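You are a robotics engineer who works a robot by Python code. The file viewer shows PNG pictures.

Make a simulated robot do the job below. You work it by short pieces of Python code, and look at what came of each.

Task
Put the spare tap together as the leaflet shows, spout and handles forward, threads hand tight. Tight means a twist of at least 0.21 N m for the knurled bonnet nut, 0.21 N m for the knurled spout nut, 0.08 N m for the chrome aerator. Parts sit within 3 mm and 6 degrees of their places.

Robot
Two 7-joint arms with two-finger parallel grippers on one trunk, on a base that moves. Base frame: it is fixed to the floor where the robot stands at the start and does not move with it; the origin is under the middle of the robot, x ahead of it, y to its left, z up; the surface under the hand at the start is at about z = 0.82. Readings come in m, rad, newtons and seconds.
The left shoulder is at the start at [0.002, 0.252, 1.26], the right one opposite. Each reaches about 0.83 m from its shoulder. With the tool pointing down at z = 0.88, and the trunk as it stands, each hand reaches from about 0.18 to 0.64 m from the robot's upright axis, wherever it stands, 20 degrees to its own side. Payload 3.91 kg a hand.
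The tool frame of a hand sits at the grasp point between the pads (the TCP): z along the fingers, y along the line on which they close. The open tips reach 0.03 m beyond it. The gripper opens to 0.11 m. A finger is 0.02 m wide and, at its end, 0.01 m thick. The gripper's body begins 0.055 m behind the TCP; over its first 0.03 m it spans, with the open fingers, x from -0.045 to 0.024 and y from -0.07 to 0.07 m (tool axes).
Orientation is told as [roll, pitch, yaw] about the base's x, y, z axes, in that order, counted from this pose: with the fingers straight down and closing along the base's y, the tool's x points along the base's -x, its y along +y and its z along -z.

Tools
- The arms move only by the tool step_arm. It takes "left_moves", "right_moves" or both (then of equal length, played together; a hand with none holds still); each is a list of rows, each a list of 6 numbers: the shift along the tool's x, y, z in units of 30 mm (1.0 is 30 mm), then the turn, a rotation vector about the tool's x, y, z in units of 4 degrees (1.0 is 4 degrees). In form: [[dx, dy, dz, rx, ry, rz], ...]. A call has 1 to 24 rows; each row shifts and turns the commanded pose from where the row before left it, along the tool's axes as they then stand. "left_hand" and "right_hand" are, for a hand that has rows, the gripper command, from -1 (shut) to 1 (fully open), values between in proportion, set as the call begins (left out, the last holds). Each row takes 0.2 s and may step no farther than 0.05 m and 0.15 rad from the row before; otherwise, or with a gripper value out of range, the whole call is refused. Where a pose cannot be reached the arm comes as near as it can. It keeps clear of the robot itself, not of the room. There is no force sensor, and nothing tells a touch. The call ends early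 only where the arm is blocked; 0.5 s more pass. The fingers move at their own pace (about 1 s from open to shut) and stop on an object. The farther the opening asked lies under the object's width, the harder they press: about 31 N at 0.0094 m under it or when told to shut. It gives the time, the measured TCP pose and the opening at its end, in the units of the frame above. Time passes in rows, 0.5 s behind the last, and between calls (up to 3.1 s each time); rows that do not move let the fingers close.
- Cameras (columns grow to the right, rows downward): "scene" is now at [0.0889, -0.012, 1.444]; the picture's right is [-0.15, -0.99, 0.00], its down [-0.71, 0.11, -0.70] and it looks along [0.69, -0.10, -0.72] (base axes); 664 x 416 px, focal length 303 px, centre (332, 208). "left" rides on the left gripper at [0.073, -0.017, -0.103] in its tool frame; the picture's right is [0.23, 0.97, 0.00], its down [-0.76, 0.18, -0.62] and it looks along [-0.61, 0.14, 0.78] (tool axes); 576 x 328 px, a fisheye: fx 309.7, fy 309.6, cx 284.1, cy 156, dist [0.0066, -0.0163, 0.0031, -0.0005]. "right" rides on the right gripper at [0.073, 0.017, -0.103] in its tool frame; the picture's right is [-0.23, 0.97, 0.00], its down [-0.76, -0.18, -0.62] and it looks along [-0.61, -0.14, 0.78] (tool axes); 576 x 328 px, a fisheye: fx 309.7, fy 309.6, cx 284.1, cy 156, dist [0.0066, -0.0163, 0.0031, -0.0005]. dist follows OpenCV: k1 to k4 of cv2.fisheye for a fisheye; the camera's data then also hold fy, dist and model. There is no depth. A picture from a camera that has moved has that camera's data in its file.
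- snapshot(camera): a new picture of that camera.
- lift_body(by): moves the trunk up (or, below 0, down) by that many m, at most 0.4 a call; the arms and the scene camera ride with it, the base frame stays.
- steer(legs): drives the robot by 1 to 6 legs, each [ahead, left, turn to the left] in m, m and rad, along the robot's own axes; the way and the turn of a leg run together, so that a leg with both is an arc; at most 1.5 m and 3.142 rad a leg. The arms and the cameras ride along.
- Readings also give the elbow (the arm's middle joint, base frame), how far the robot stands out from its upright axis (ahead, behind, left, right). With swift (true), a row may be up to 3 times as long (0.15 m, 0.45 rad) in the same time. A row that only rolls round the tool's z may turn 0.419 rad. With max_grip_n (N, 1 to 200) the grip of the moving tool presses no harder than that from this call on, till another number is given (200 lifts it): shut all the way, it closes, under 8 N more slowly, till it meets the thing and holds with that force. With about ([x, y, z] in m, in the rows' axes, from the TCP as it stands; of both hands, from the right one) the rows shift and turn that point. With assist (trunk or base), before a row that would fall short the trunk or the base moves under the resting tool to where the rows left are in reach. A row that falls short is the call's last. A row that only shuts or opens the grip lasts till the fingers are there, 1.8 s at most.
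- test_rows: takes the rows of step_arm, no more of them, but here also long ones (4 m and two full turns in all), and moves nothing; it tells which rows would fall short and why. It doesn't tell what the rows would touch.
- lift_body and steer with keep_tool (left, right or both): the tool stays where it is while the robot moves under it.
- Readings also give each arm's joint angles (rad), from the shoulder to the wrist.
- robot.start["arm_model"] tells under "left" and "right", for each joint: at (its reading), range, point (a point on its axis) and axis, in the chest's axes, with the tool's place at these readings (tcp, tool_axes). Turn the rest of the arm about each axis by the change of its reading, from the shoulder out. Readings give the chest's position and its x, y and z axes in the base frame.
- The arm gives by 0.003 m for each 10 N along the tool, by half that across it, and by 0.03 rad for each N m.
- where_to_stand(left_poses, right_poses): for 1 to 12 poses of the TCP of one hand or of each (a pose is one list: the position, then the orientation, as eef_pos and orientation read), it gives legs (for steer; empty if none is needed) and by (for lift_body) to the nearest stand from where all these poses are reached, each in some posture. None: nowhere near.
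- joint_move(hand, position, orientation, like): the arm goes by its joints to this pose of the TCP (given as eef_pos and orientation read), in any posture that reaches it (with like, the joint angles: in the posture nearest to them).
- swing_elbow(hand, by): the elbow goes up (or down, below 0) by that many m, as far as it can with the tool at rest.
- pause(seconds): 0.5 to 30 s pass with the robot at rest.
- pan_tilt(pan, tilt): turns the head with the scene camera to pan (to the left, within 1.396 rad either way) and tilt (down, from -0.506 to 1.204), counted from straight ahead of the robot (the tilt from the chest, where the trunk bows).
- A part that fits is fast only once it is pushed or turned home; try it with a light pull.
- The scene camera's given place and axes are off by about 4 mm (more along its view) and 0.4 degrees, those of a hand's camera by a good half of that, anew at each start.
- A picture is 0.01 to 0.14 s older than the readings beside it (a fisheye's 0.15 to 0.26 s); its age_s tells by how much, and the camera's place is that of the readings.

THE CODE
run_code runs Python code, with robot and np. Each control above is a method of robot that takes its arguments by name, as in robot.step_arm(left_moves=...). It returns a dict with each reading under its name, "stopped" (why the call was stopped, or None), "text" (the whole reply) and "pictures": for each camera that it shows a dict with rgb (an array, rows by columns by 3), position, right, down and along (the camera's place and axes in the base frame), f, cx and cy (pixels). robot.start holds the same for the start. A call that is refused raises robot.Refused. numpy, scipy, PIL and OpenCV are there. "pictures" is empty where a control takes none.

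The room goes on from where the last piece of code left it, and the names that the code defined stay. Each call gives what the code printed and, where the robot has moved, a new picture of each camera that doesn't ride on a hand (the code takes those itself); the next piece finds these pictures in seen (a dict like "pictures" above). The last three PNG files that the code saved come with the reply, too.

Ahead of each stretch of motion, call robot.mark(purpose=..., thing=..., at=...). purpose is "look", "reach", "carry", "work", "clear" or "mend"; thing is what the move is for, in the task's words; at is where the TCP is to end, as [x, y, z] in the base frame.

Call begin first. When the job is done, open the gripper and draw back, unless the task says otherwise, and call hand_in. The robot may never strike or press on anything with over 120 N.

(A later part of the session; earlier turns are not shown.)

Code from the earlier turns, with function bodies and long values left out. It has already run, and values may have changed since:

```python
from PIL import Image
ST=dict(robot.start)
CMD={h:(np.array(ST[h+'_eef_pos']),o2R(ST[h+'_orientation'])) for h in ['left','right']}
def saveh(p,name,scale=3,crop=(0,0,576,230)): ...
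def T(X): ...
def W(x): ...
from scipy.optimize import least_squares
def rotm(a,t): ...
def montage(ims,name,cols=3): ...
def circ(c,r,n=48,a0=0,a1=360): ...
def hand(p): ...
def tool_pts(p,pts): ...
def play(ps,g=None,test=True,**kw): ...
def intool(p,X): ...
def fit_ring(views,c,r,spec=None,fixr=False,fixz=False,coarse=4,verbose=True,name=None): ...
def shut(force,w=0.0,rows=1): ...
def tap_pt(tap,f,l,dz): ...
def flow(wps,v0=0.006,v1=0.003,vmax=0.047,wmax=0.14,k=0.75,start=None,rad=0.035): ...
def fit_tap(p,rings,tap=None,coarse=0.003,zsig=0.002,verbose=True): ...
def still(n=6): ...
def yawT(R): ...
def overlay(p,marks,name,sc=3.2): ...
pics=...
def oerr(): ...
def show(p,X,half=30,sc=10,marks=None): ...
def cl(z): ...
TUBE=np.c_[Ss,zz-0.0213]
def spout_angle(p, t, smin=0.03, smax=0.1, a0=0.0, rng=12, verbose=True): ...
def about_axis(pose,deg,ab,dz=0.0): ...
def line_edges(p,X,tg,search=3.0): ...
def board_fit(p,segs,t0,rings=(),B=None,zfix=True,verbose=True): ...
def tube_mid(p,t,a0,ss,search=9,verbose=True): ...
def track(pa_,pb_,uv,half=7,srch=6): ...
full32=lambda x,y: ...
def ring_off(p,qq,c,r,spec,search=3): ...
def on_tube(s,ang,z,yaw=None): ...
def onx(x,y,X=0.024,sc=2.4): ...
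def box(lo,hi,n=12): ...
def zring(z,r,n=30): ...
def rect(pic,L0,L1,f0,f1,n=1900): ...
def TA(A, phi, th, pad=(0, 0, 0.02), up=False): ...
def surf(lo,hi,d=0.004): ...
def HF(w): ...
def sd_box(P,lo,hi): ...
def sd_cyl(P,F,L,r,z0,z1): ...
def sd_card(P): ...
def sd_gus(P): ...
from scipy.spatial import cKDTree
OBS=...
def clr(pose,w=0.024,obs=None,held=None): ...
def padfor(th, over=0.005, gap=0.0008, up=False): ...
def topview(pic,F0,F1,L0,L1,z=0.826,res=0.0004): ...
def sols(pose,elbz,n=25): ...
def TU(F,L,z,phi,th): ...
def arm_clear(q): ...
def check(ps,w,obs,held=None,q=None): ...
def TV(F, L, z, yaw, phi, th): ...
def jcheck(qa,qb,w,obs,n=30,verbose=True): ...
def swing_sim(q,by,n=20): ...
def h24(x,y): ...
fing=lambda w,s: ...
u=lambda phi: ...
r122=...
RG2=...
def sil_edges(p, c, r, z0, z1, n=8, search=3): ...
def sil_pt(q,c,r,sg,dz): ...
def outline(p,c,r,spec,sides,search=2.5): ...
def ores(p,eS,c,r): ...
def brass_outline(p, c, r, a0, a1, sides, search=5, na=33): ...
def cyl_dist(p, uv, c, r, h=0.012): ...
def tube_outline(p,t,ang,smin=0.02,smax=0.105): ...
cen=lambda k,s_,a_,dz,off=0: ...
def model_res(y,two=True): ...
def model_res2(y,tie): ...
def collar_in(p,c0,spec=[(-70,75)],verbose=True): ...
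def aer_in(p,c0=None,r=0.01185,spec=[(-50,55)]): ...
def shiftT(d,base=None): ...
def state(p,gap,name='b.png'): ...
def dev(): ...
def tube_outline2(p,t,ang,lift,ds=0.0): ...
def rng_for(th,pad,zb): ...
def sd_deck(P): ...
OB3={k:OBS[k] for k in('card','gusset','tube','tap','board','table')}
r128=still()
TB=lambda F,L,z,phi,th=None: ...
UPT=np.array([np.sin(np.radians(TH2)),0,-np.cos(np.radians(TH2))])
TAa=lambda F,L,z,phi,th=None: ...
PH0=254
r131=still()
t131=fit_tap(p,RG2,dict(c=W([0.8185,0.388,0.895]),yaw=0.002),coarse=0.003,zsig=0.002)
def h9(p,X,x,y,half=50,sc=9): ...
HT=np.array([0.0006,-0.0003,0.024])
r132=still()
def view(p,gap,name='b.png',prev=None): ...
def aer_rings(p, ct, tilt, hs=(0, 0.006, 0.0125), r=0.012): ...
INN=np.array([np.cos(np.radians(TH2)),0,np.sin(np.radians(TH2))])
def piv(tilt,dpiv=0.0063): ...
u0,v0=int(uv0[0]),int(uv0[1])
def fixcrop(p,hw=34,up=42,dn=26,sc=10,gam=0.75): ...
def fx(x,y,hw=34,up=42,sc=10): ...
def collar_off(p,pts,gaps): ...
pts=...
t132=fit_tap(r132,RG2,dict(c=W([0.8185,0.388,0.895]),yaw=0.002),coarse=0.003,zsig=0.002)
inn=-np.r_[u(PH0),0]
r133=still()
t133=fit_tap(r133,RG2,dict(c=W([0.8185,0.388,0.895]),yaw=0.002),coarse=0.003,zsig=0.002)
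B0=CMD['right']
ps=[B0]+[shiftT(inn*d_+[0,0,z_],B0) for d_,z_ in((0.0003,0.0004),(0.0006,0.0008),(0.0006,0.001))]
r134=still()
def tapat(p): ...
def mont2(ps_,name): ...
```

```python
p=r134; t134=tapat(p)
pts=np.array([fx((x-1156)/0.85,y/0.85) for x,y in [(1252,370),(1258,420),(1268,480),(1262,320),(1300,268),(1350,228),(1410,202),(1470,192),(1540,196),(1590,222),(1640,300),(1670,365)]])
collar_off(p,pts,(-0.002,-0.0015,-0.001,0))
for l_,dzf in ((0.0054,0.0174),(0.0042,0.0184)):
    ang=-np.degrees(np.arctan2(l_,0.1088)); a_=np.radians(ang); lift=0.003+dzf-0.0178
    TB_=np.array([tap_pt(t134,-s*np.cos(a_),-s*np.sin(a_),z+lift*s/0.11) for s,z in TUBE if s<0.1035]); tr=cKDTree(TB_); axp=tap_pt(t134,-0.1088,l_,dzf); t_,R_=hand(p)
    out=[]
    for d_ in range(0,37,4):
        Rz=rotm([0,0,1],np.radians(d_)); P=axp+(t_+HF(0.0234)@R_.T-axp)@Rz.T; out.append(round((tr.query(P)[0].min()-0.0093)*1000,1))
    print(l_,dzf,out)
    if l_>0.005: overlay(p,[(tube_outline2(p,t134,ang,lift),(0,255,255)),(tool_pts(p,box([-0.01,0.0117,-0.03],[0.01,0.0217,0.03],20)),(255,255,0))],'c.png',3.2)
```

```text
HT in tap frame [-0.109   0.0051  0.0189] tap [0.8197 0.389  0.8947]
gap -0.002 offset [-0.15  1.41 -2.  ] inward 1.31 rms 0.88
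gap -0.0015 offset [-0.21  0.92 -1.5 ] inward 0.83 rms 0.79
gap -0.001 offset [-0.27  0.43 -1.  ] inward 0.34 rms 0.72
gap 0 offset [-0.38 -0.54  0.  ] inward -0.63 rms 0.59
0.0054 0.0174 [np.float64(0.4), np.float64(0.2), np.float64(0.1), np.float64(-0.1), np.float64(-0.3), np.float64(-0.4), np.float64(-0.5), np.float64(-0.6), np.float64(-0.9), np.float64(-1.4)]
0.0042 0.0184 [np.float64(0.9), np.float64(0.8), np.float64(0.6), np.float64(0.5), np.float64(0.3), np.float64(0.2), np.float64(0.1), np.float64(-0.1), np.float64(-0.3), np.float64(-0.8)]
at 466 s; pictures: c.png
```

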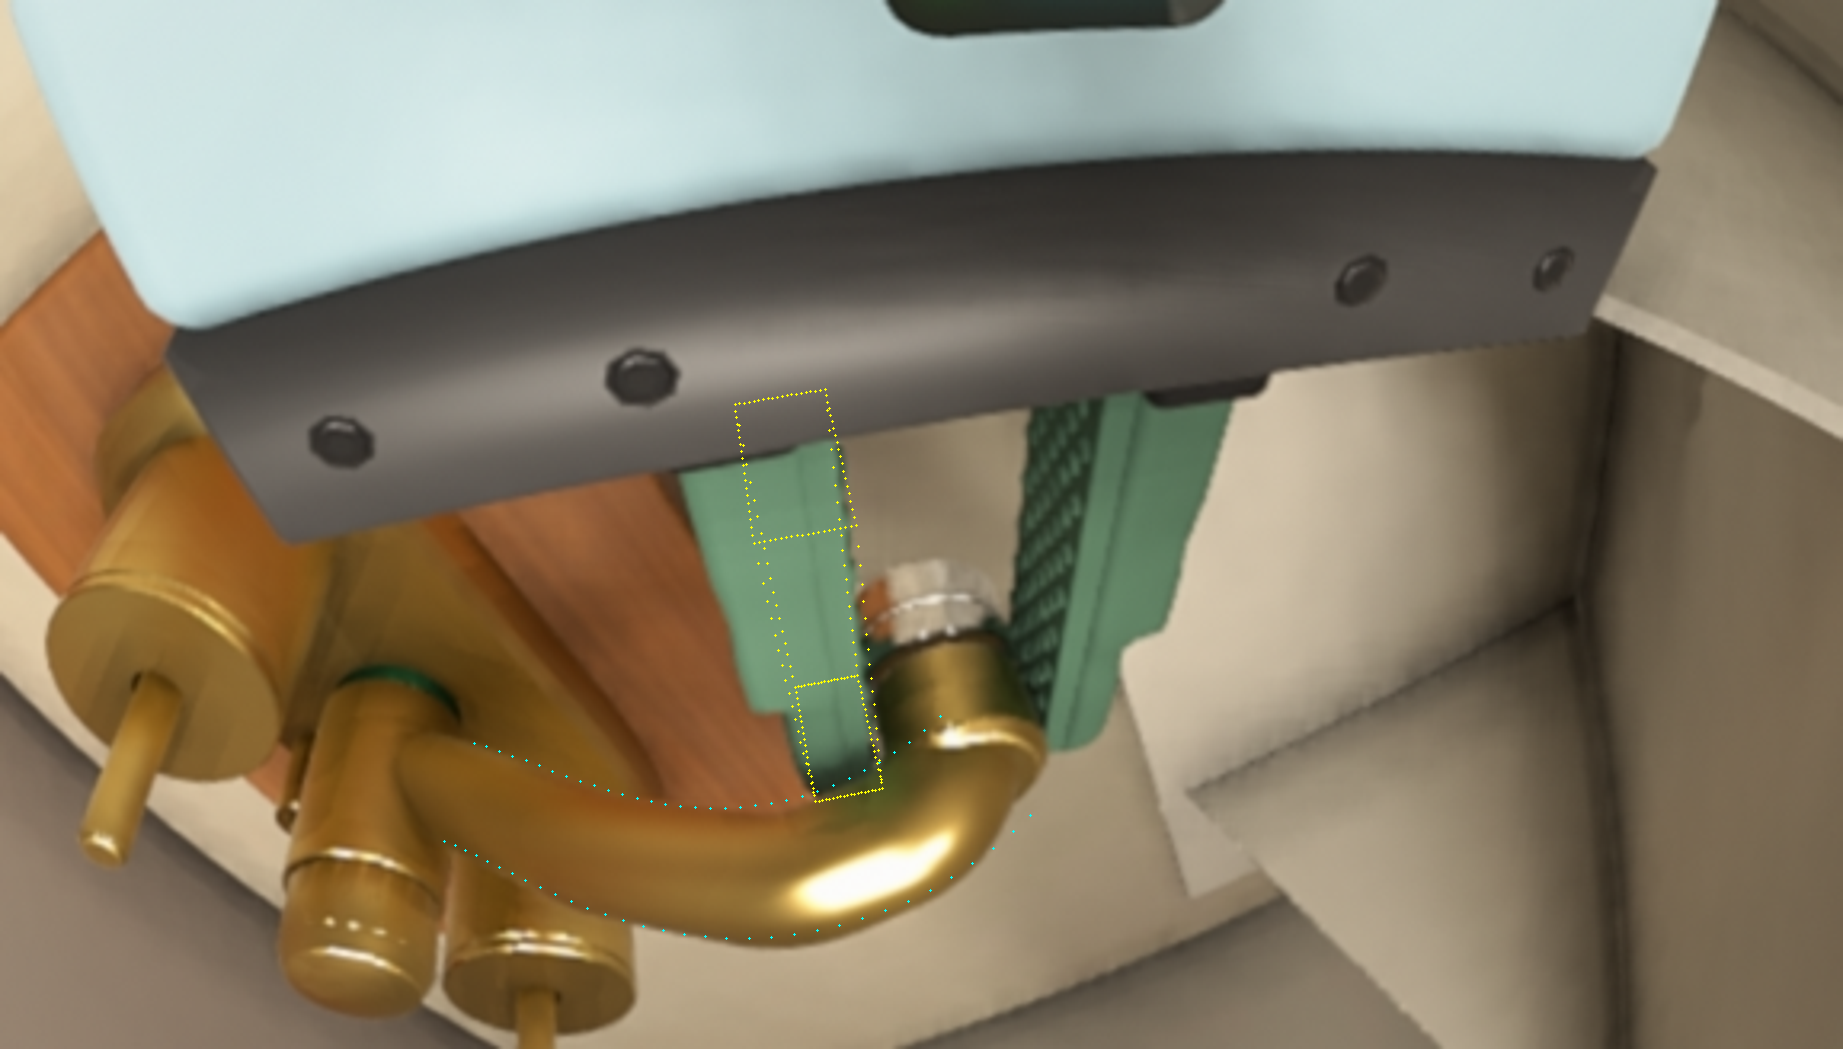

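```python
def turn_about(base,ax,deg,dz=0.0):
    Rz=rotm([0,0,1],np.radians(deg)); return (ax+Rz@(base[0]-ax)+[0,0,dz],Rz@base[1])
B0=CMD['right']; AXW=B0[0]+B0[1]@(HT+INN*0.0005); print(T(AXW))
ps=[B0,turn_about(B0,AXW,0,0.0006)]+[turn_about(B0,AXW,a_,z_) for a_,z_ in((2,0.0008),(6.5,0.0008),(12,0.0007),(18,0.0006),(24,0.0005),(29,0.0004),(32,0.0003))]
check(ps,0.0232,{k:OBS[k] for k in('card','gusset','tap','board')})
r=play(ps,max_grip_n=12.0); r135=still(); pics['r135']=r135; print(oerr(),dev(),ST['right_width'])
tapat(r135); mont2((r134,r135),'b.png'); saveh(r135,'a.png',2.4,(0,0,576,260))
```

```text
[0.7112 0.3946 0.9126]
end q [ 0.27  1.23 -0.73  1.42 -0.05  0.8  -2.16] elb [ 0.621 -0.013  1.134] min clear 0.095 at row 0 max j2 1.25 min margin [0.85 1.32 1.84 0.67 2.51 1.21 0.35] err 0.0
{'card': (0.0322, 1), 'gusset': (0.0119, 0), 'tap': (0.0108, 8), 'board': (0.0348, 8)}
arm: card 0.035 lowest 0.913 wall 0.245 max dq [0.14 0.09 0.16 0.08 0.12 0.13 0.11]
t 467.8 T [0.7159 0.3703 0.9187] w 0.0232 q [ 0.24  1.22 -0.66  1.43 -0.08  0.81 -2.13] elbT [ 0.619 -0.017  1.128]
(array([0.0037, 0.0039, 0.0047]), array([0.0045, 0.006 , 0.0047]), array([-0.0023, -0.0012,  0.001 ]), array([-0.0016,  0.0001,  0.002 ])) [-2.  -0.5  1.5] 0.0232
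HT in tap frame [-0.1062  0.0071  0.0206] tap [0.8163 0.3871 0.8931]
at 468 s; pictures: scene, b.png, a.png
```

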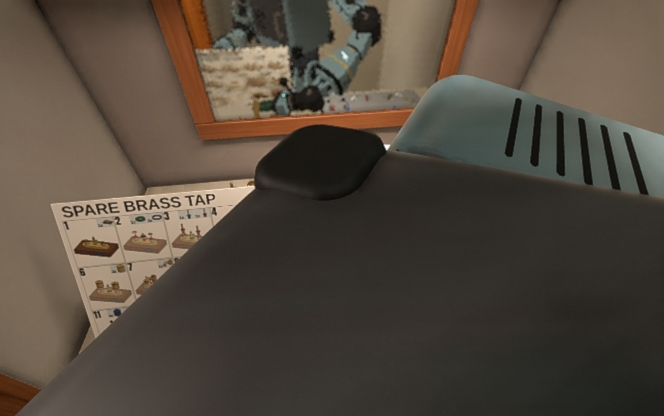

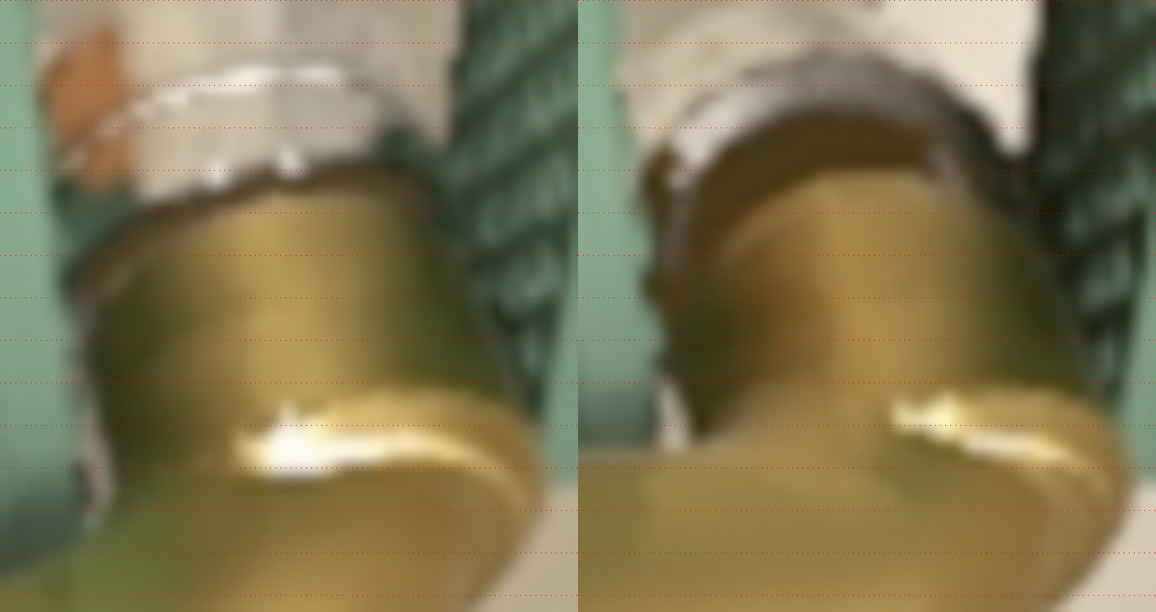

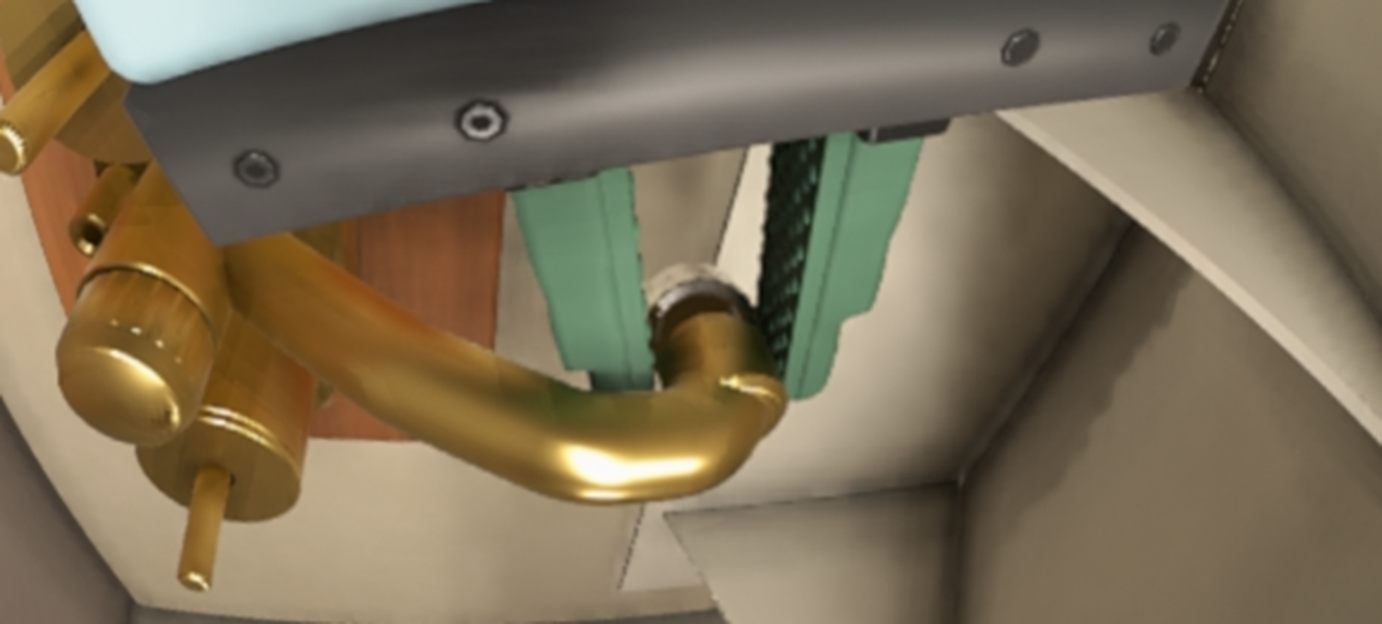

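```python
p=r135
a=fixcrop(p,hw=36,up=50,dn=24,sc=14,gam=0.7); b=fixcrop(r134,hw=36,up=50,dn=24,sc=14,gam=0.7)
Image.fromarray(np.concatenate([b,a],1)).save('c.png')
```

```text
at 468 s; pictures: none, as the robot has not moved
```

View /workdir/runs/start0/c.png

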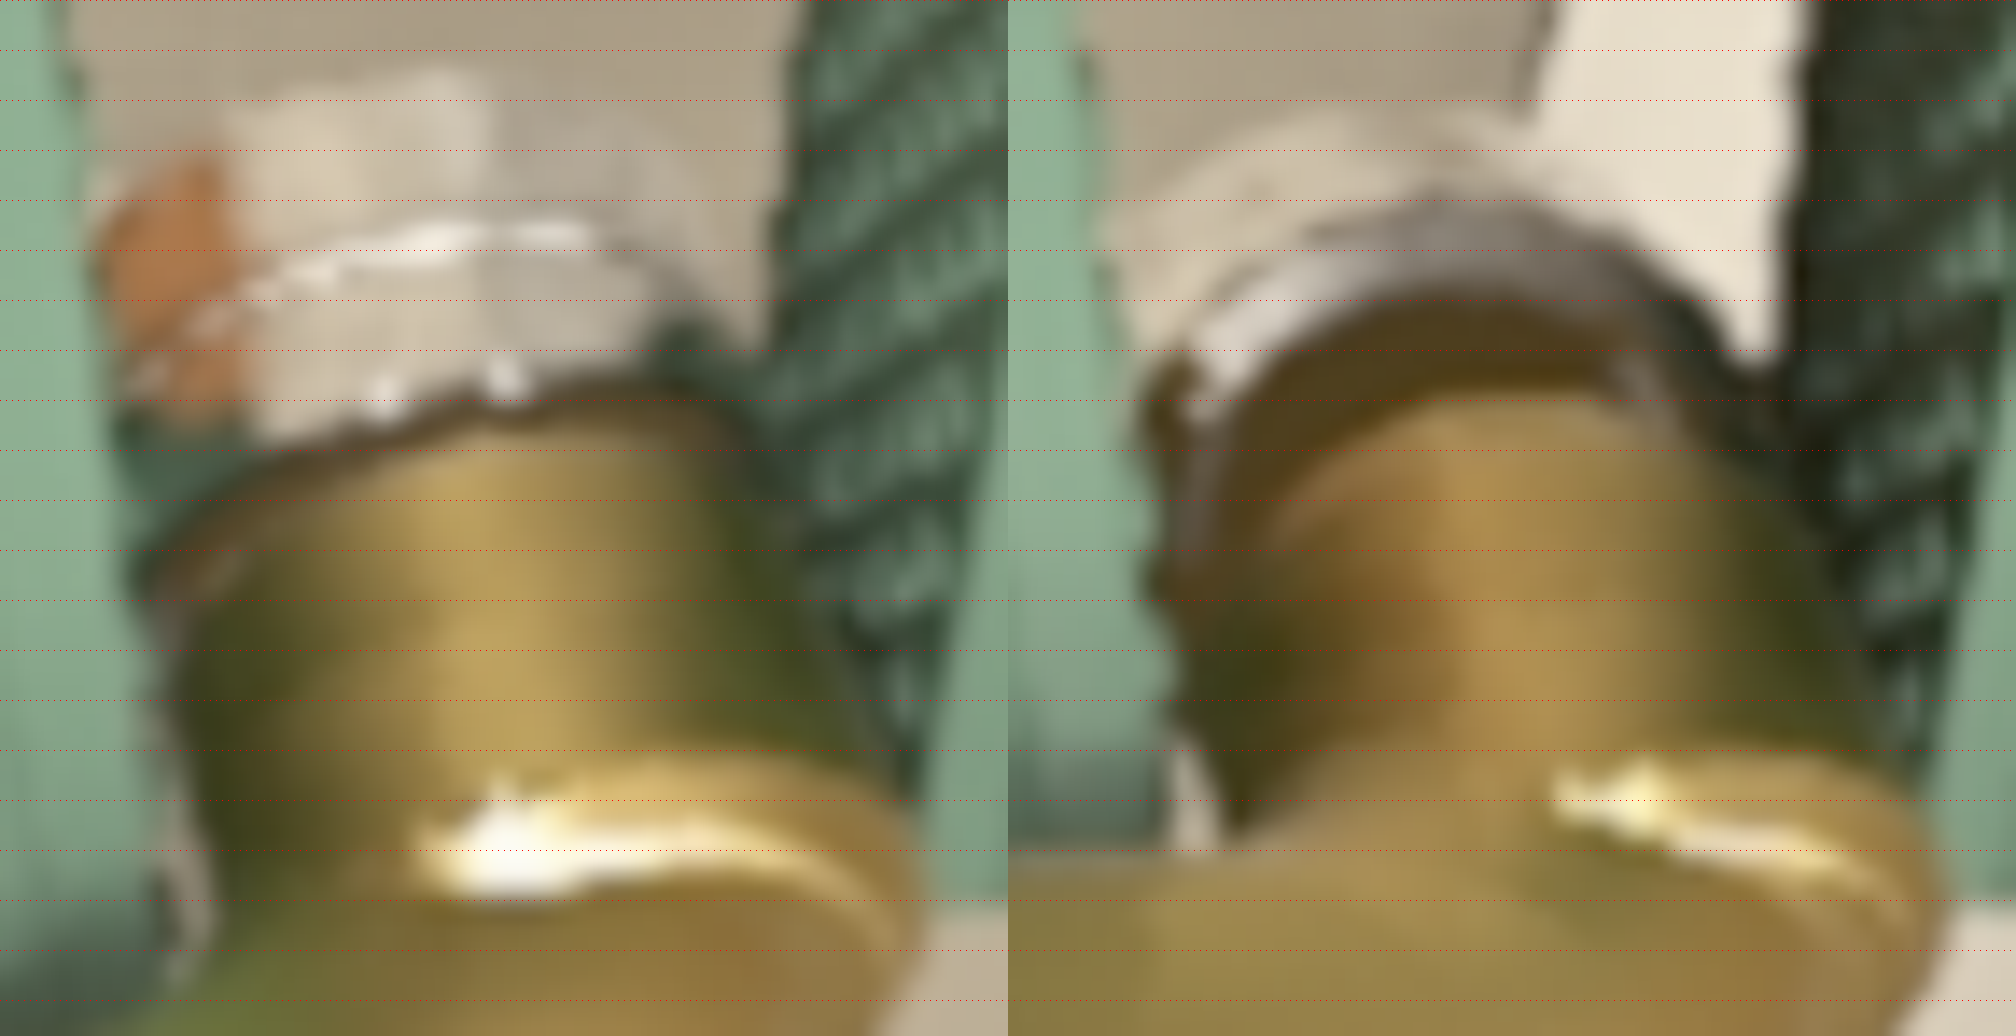

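```python
def nutcrop(k):
    p_=pics[k]; X=tool_pts(p_,[0,0,0.028]); return np.clip(255*(show(p_,X,36,8)/255.)**0.8,0,255).astype(np.uint8)
ks=['r89','r90','r92','r91','r93','r95','r97','r111']
for k in ks: print(k,np.round(T(hand(pics[k])[0]),4),np.round(T(pics[k]['tcp_read'][0]),4),pics[k]['w'],round(yawT(hand(pics[k])[1])))
montage([nutcrop(k) for k in ks],'a.png',4)
```

```text
r89 [0.8195 0.3879 0.9527] [0.8174 0.3871 0.9533] 0.027 -138
r90 [0.8181 0.3873 0.9516] [0.8173 0.387  0.9533] 0.027 -138
r92 [0.8165 0.3877 0.9504] [0.8147 0.3886 0.9513] 0.0359 -138
r91 [0.8187 0.3886 0.951 ] [0.8183 0.3879 0.9512] 0.0271 -100
r93 [0.8174 0.3872 0.948 ] [0.8177 0.3859 0.9498] 0.0272 -101
r95 [0.8177 0.3887 0.9493] [0.8169 0.3865 0.9504] 0.0272 -101
r97 [0.8181 0.3872 0.9483] [0.818  0.3876 0.948 ] 0.0269 -101
r111 [0.8154 0.3854 0.9486] [0.8166 0.3851 0.9502] 0.0347 -101
at 468 s; pictures: none, as the robot has not moved
```

View /workdir/runs/start0/a.png

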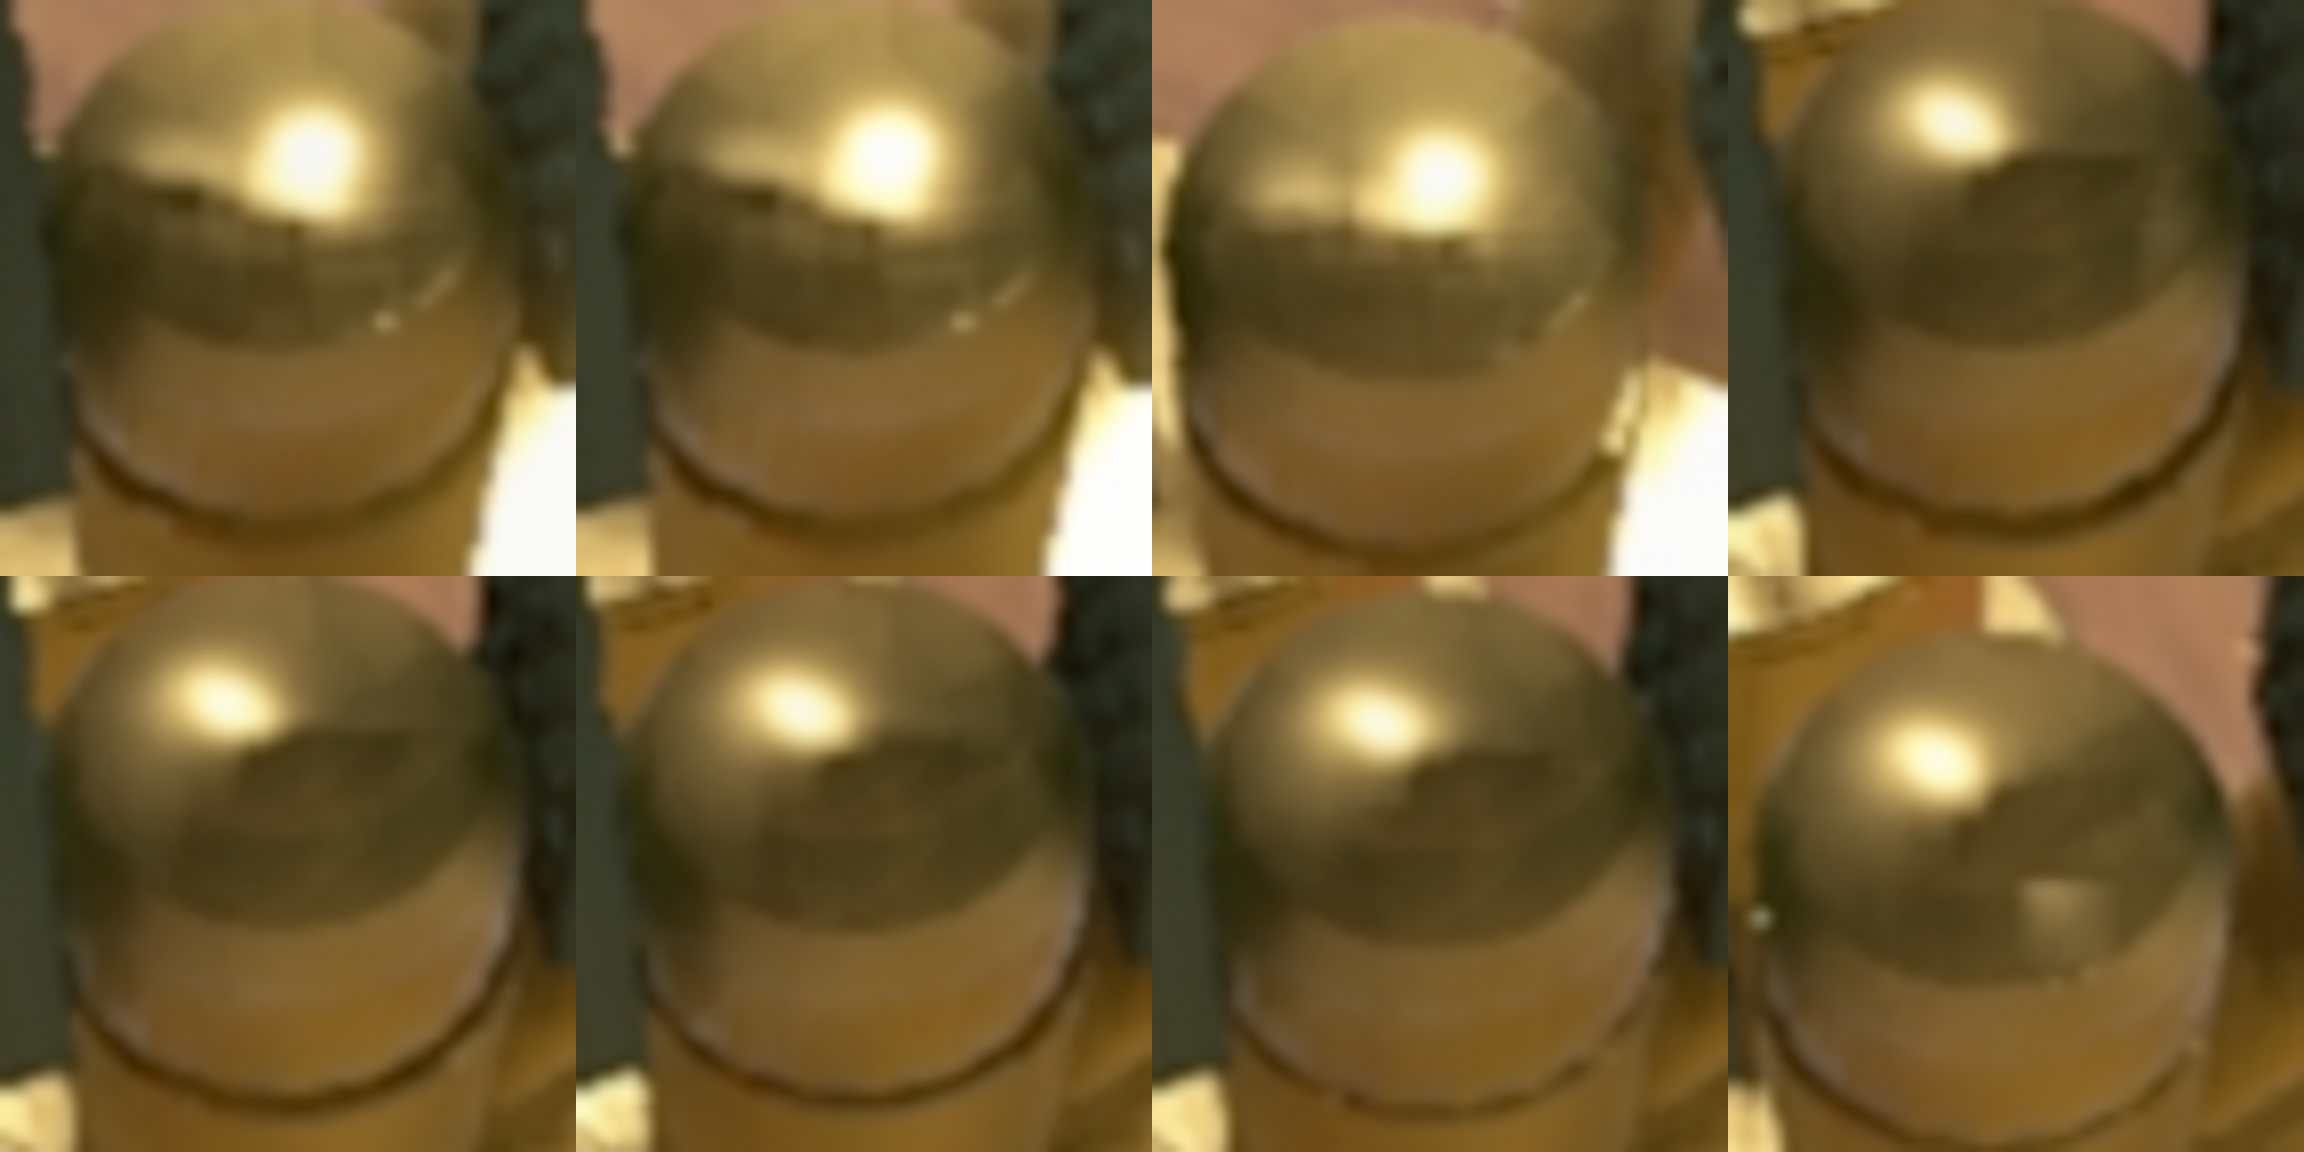

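```python
a_now=T(CMD['right'][0]+CMD['right'][1]@HT); print(a_now)
BP=np.array([0.7645,0.2915]); PHB=257
tilted=np.concatenate([(x-hand(r135)[0])@hand(r135)[1] for x in aer_rings(r135,HT-UPT*0.0064+INN*0.0005,-28,(0,0.007,0.014))])
ps=flow([TAa(a_now[0],a_now[1],a_now[2]-0.010,286),TAa(*(a_now[:2]+0.04*u(272)),a_now[2]-0.013,272),TAa(*BP,0.892,PHB+1),TAa(*BP,0.876,PHB)],v0=0.003,v1=0.004,rad=0.012,wmax=0.07)
ps+=[TAa(*BP,0.8735,PHB)]
check(ps,0.0232,OB3,held=tilted); print(len(ps)); print([clr(x,0.0232,OB3,tilted)['collar'] for x in ps[:6]])
robot.mark(purpose='mend',thing='chrome aerator',at=[float(x) for x in TAa(*BP,0.8635,PHB)[0]])
r=play(ps); r136=still(); pics['r136']=r136; print(oerr(),dev(),ST['right_width'])
R3=aer_rings(r136,HT-UPT*0.0064+INN*0.0005,-28,(0,0.014)); montage([show(r136,tool_pts(r136,HT),55,8,[(R3[0],(0,255,255)),(R3[1],(255,0,0))]),show(r136,tool_pts(r136,HT),55,8)],'b.png')
```

```text
[0.7113 0.3942 0.9129]
end q [-0.43  1.16 -0.15  1.52  0.46  0.58 -2.62] elb [ 0.568 -0.083  1.128] min clear 0.165 at row 0 max j2 1.25 min margin [0.67 1.31 1.9  0.92 2.38 1.2  0.38] err 0.0
{'card': (0.0783, 5), 'gusset': (0.0526, 4), 'tube': (0.0021, 0), 'tap': (0.0067, 2), 'board': (-0.0019, 12), 'table': (0.0204, 12), 'collar': (-0.0006, 0)}
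arm: card 0.095 lowest 0.893 wall 0.235 max dq [0.13 0.02 0.1  0.05 0.11 0.06 0.09]
13
[-0.0006, -0.0001, 0.0009, 0.0034, 0.0104, 0.022]
t 471.2 T [0.7578 0.2682 0.8805] w 0.0232 q [-0.43  1.17 -0.16  1.53  0.5   0.59 -2.64] elbT [ 0.57  -0.083  1.133]
(array([0.0024, 0.0059, 0.0008]), array([-0.0021,  0.0057,  0.0021]), array([-0.0017, -0.0003,  0.0023]), array([-0.0005, -0.0002,  0.0023])) [-1.1 -0.3  2.3] 0.0229
at 472 s; pictures: scene, b.png
```

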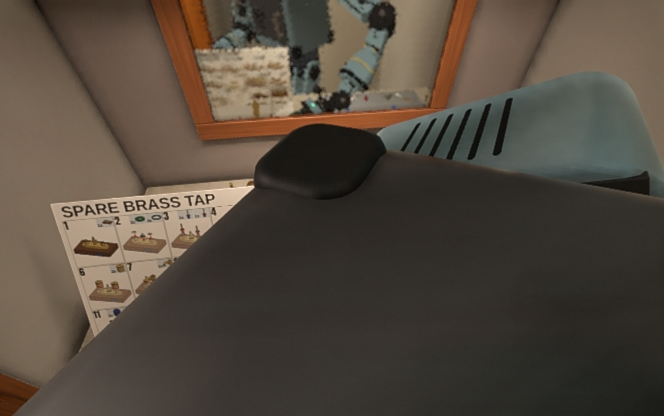

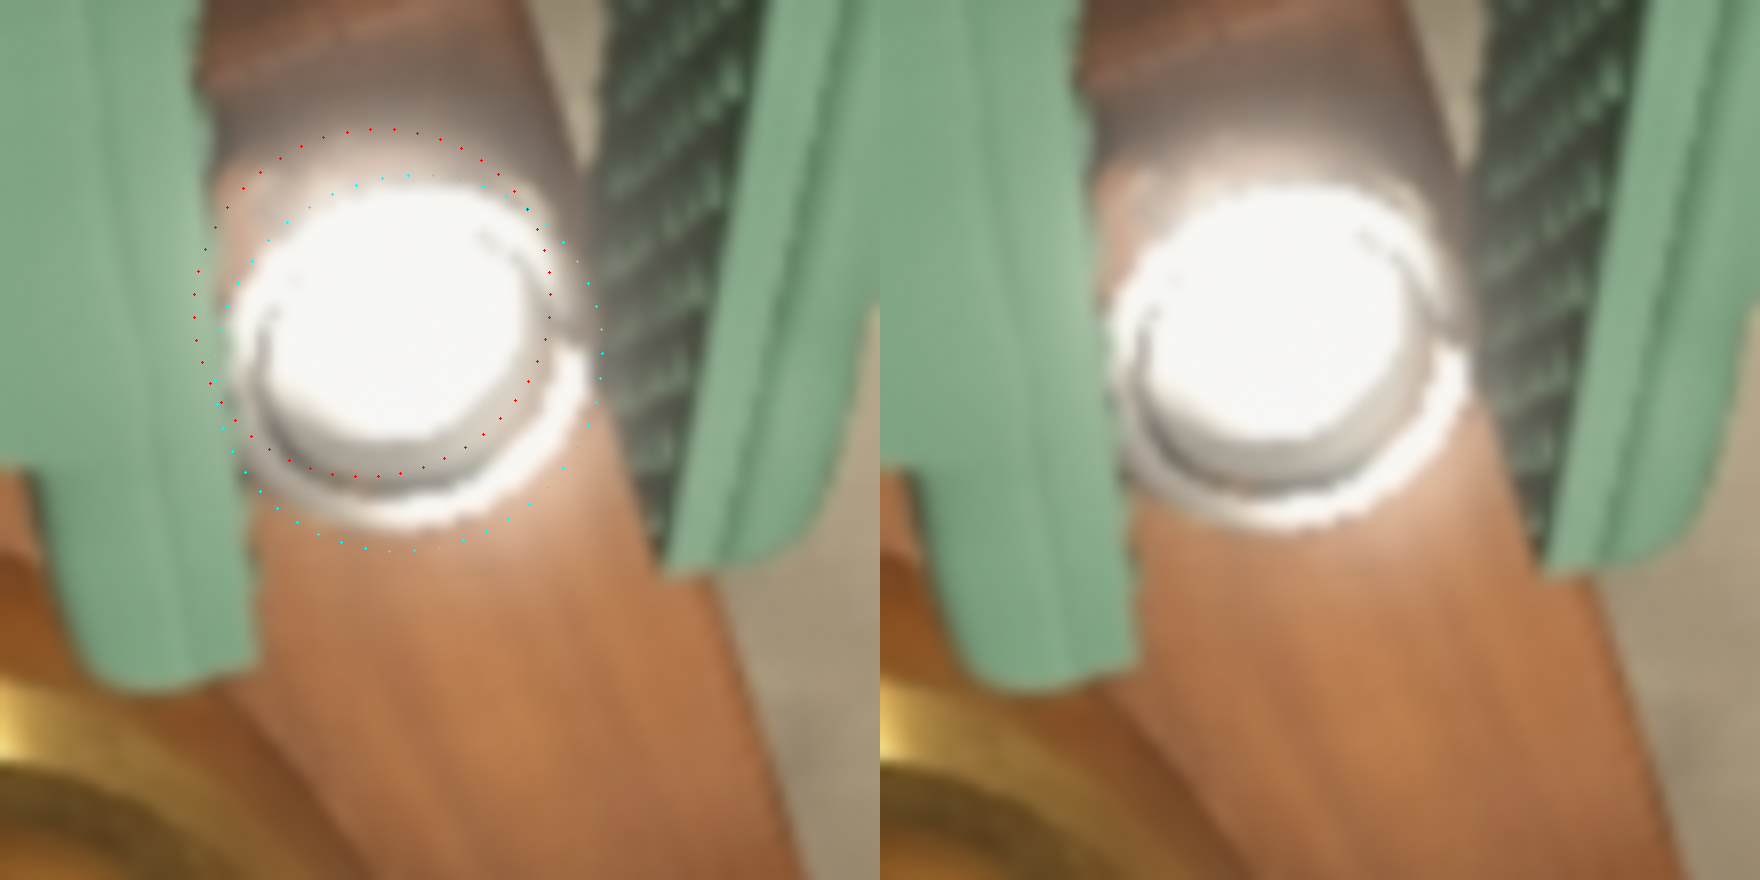

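```python
ps=[TAa(*BP,z_,PHB) for z_ in(0.872,0.870,0.868,0.866,0.8648,0.8642)]
r=play(ps,max_grip_n=3.0); print(dev())
r=play([CMD['right']],0.030); r137=still(); pics['r137']=r137; print(oerr(),dev(),ST['right_width'])
p=r137; montage([show(p,tool_pts(p,HT),55,8,[(circ(tool_pts(p,HT),0.012,40),(0,255,255))]),show(p,tool_pts(p,HT),55,8)],'b.png')
```

```text
t 473.0 T [0.7593 0.2684 0.8715] w 0.0237 q [-0.37  1.17 -0.24  1.48  0.51  0.61 -2.66] elbT [ 0.571 -0.08   1.127]
[-0.8 -0.2  2.4]
t 474.1 T [0.7604 0.2681 0.8716] w 0.0286 q [-0.36  1.17 -0.25  1.48  0.5   0.62 -2.65] elbT [ 0.571 -0.081  1.127]
(array([ 0.0041,  0.0049, -0.0018]), array([0.0043, 0.0039, 0.0006]), array([ 0.0008, -0.0002,  0.0027]), array([-0.0008, -0.0006,  0.0017])) [ 0.  -0.4  2.2] 0.0286
at 475 s; pictures: scene, b.png
```

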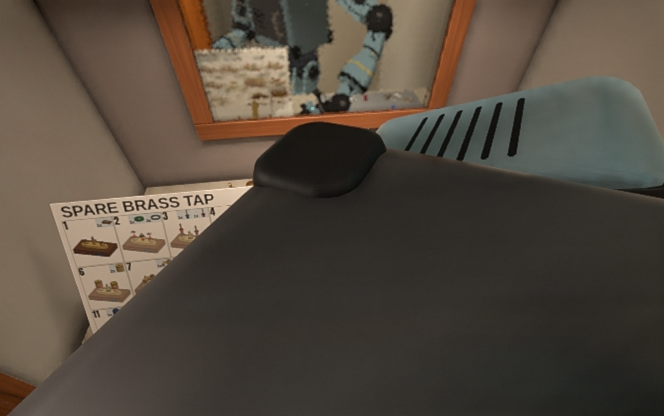

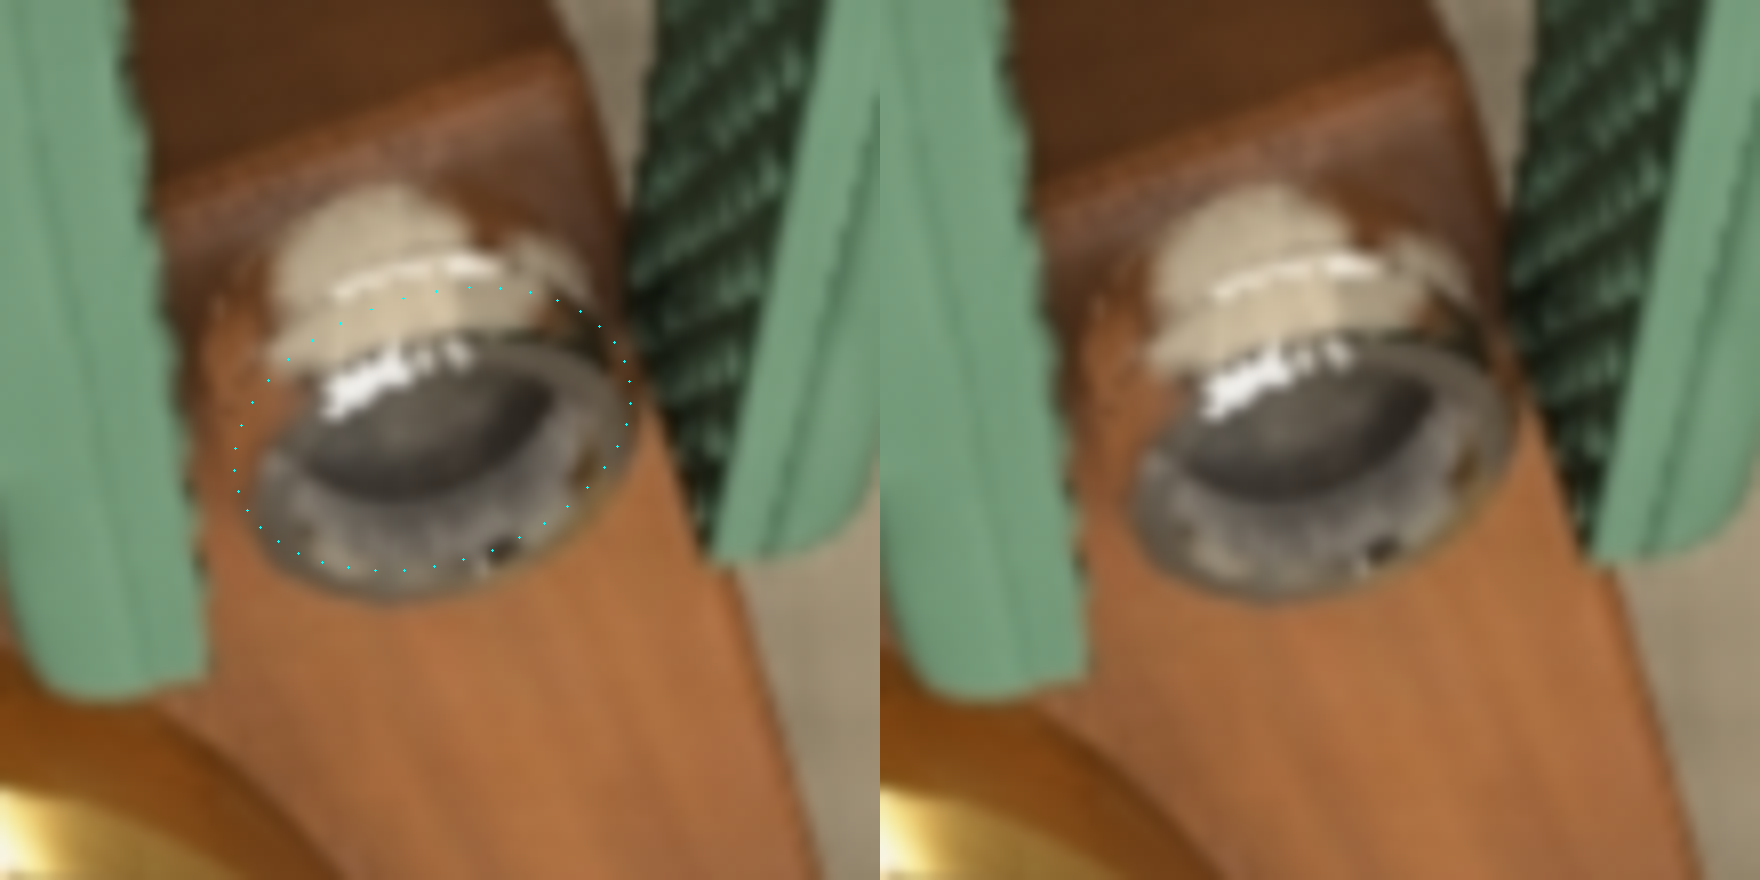

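```python
p=r137; ca,ra=fit_ring([p],tool_pts(p,HT+INN*0.0035-UPT*0.0005),0.01207,[(-60,60),(100,260)],fixz=True,coarse=3); x=intool(p,ca); print('top in tool',x, T(ca))
HTn=np.array([0.0,0,0.0185]); dI=(x-HTn)@INN; print('inward',dI,'y',x[1])
inn=-np.r_[u(PHB),0]; yv=T(CMD['right'][1][:,1])
B0=CMD['right']; ps=[shiftT(inn*dI*f+yv*x[1]*f+[0,0,z_],B0) for f,z_ in((0.2,0.0003),(0.55,0.0003),(0.85,0),(1,-0.0005))]
check(ps,0.0295,OB3)
r=play(ps,0.0295); print(dev())
r=shut(200.0); r138=still(); pics['r138']=r138; print(oerr(),dev(),ST['right_width'])
p=r138; z_=ca[2]+(hand(p)[0][2]-hand(r137)[0][2])*0
c2,r2=fit_ring([p],tool_pts(p,x-dI*INN-[0,x[1],0]),0.01207,[(-60,60),(120,240)],fixz=True,coarse=3); print('top in tool',intool(p,c2),'hand',T(hand(p)[0]))
montage([show(p,c2,55,8,[(circ(c2,r2,40),(0,255,255)),(circ(c2-[0,0,0.0135],r2,40),(255,0,0))]),show(p,c2,55,8)],'b.png')
```

```text
ring T [0.764  0.2957 0.8655] r 0.01185 rms [(0.35, 39)]
top in tool [ 0.0011 -0.0008  0.0284] [0.764  0.2957 0.8655]
inward 0.009942162824976043 y -0.0007843654609770125
end q [-0.31  1.16 -0.28  1.47  0.48  0.59 -2.64] elb [ 0.572 -0.073  1.121] min clear 0.22 at row 3 max j2 1.16 min margin [0.8  1.4  2.29 1.04 2.37 1.4  0.36] err 0.0
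{'card': (0.1245, 3), 'gusset': (0.0893, 3), 'tube': (0.0791, 3), 'tap': (0.0077, 3), 'board': (0.001, 3), 'table': (0.0106, 3), 'collar': (0.084, 3)}
arm: card 0.153 lowest 0.883 wall 0.244 max dq [0.02 0.   0.01 0.   0.   0.01 0.  ]
t 475.9 T [0.7615 0.2785 0.8714] w 0.0297 q [-0.32  1.15 -0.26  1.48  0.49  0.59 -2.64] elbT [ 0.568 -0.074  1.12 ]
[-0.1  0.2  2.8]
t 476.5 T [0.7614 0.2788 0.8714] w 0.0229 q [-0.32  1.15 -0.26  1.48  0.49  0.59 -2.64] elbT [ 0.573 -0.074  1.119]
(array([-0.0037,  0.0119, -0.    ]), array([-0.0017,  0.0106, -0.0007]), array([0.0004, 0.0005, 0.003 ]), array([-0.001 ,  0.001 ,  0.0034])) [-0.3  0.7  3.2] 0.0229
ring T [0.7637 0.2949 0.8655] r 0.01215 rms [(0.39, 37)]
top in tool [-0.0014 -0.0004  0.0173] hand [0.7603 0.2786 0.8706]
at 477 s; pictures: scene, b.png
```

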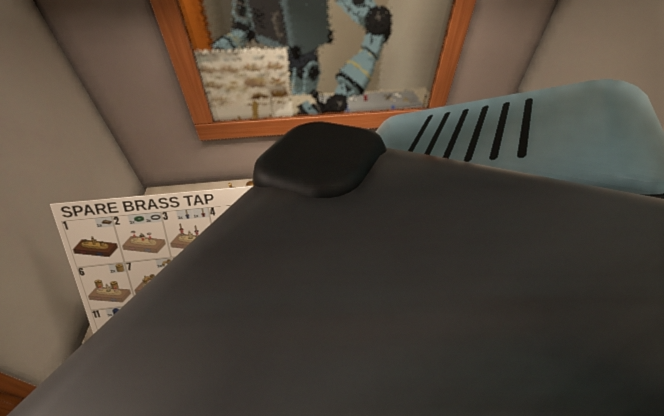

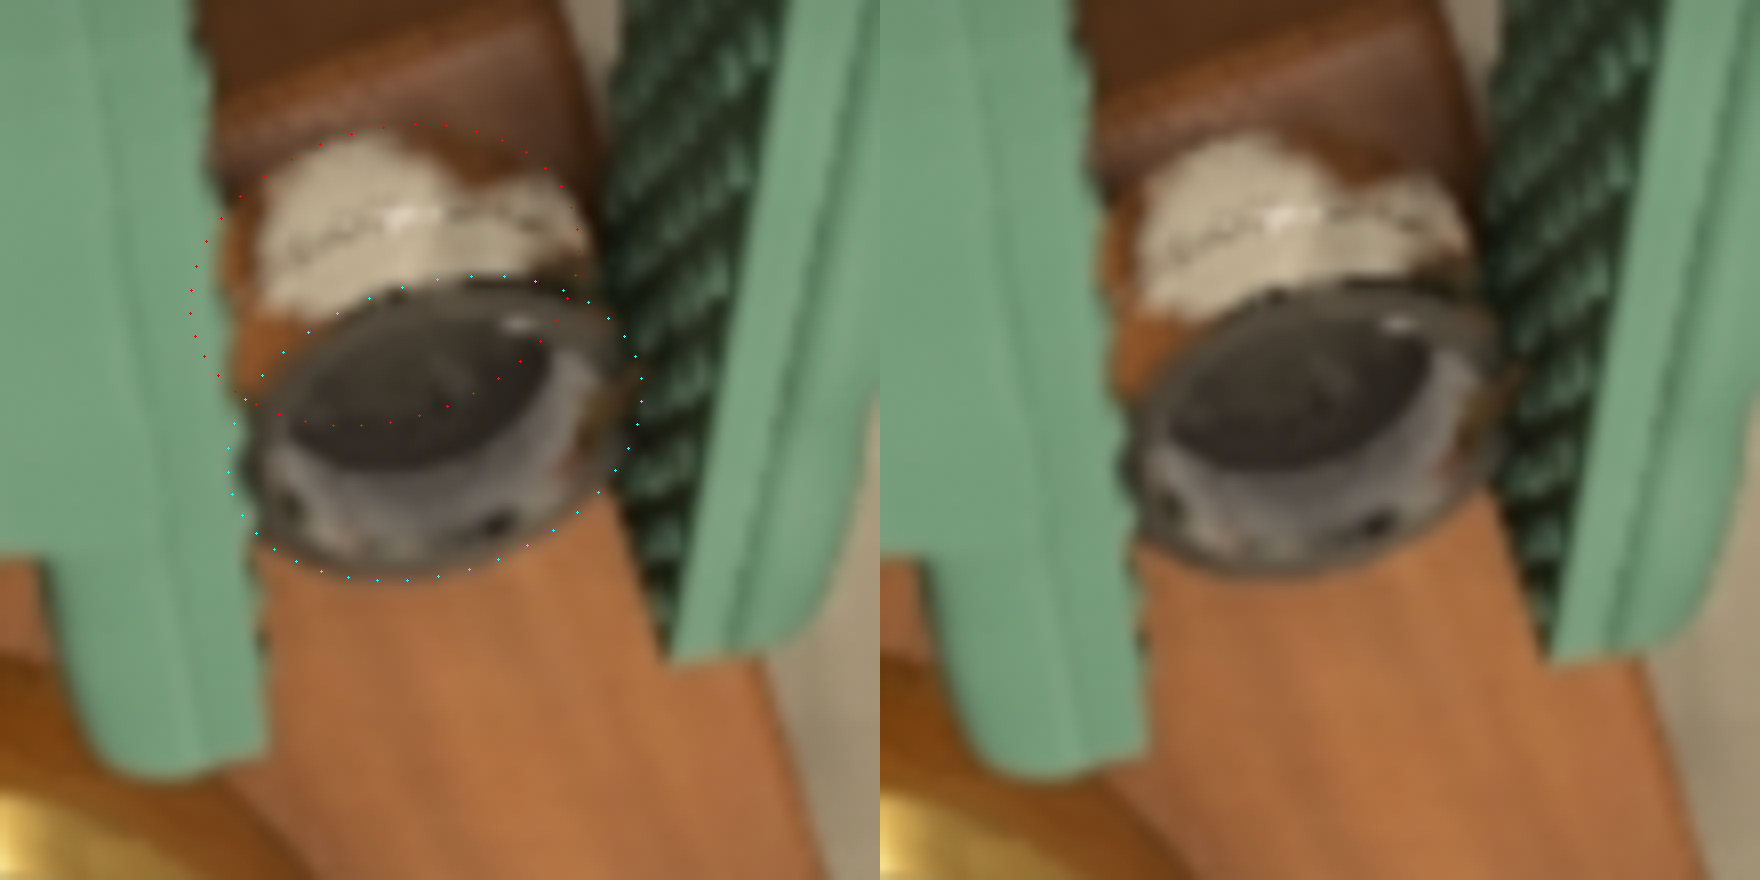

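```python
HT=np.array([0.0001,0.0,0.0148]); TH2=77.5; UPT=np.array([np.sin(np.radians(TH2)),0,-np.cos(np.radians(TH2))]); INN=np.array([np.cos(np.radians(TH2)),0,np.sin(np.radians(TH2))]); ex=np.cross([0,1,0],UPT)
aer_pts=np.concatenate([HT-UPT*h+0.012*(np.outer(np.cos(a_),[0,1,0])+np.outer(np.sin(a_),ex)) for h in(0,0.006,0.0132) for a_ in [np.linspace(0,2*np.pi,24,endpoint=False)]])
FOOT=np.array([0.7100,0.3929,0.9149]); a_=np.radians(-2.0)
TUB2=np.c_[FOOT[0]+(0.1088-TUBE[:,0])*np.cos(a_),FOOT[1]+(0.1088-TUBE[:,0])*np.sin(a_),FOOT[2]-0.0178+TUBE[:,1]+0.0037*TUBE[:,0]/0.11]
TUBT2=cKDTree(TUB2[TUBE[:,0]<0.1035])
for th in (77.5,):
  for f in range(252,294,3): print(th,f,clr(TAa(FOOT[0],FOOT[1],FOOT[2]-0.0018,f,th),0.0229,{k:OBS[k] for k in('tube','tap','card','gusset')}))
# where is the gusset really?
p=r134; ge=np.array([W([0.665+(0.61-0.665)*f,0.343,0.82+0.13*f]) for f in np.linspace(0,1.25,40)])
ims=[]
for p in (r122,r131,r135,r128):
    overlay(p,[(ge,(255,0,0))],'d.png',1.6); ims.append(np.array(Image.open('d.png')))
montage(ims,'c.png',2)
```

```text
77.5 252 {'tube': 0.0033, 'tap': 0.0543, 'card': 0.0314, 'gusset': 0.0022}
77.5 255 {'tube': 0.0032, 'tap': 0.0495, 'card': 0.0355, 'gusset': 0.0069}
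77.5 258 {'tube': 0.0031, 'tap': 0.0447, 'card': 0.0399, 'gusset': 0.0115}
77.5 261 {'tube': 0.0031, 'tap': 0.0399, 'card': 0.0444, 'gusset': 0.0161}
77.5 264 {'tube': 0.0029, 'tap': 0.0353, 'card': 0.0491, 'gusset': 0.0207}
77.5 267 {'tube': 0.0028, 'tap': 0.0307, 'card': 0.054, 'gusset': 0.0251}
77.5 270 {'tube': 0.0027, 'tap': 0.0264, 'card': 0.059, 'gusset': 0.0296}
77.5 273 {'tube': 0.0027, 'tap': 0.0223, 'card': 0.0641, 'gusset': 0.034}
77.5 276 {'tube': 0.0026, 'tap': 0.0187, 'card': 0.0693, 'gusset': 0.0384}
77.5 279 {'tube': 0.0023, 'tap': 0.0158, 'card': 0.0735, 'gusset': 0.0428}
77.5 282 {'tube': 0.0017, 'tap': 0.0139, 'card': 0.0768, 'gusset': 0.0471}
77.5 285 {'tube': 0.0012, 'tap': 0.0132, 'card': 0.0801, 'gusset': 0.0514}
77.5 288 {'tube': 0.0007, 'tap': 0.0097, 'card': 0.0836, 'gusset': 0.0556}
77.5 291 {'tube': 0.0002, 'tap': 0.0051, 'card': 0.0871, 'gusset': 0.0598}
at 477 s; pictures: d.png, c.png
```

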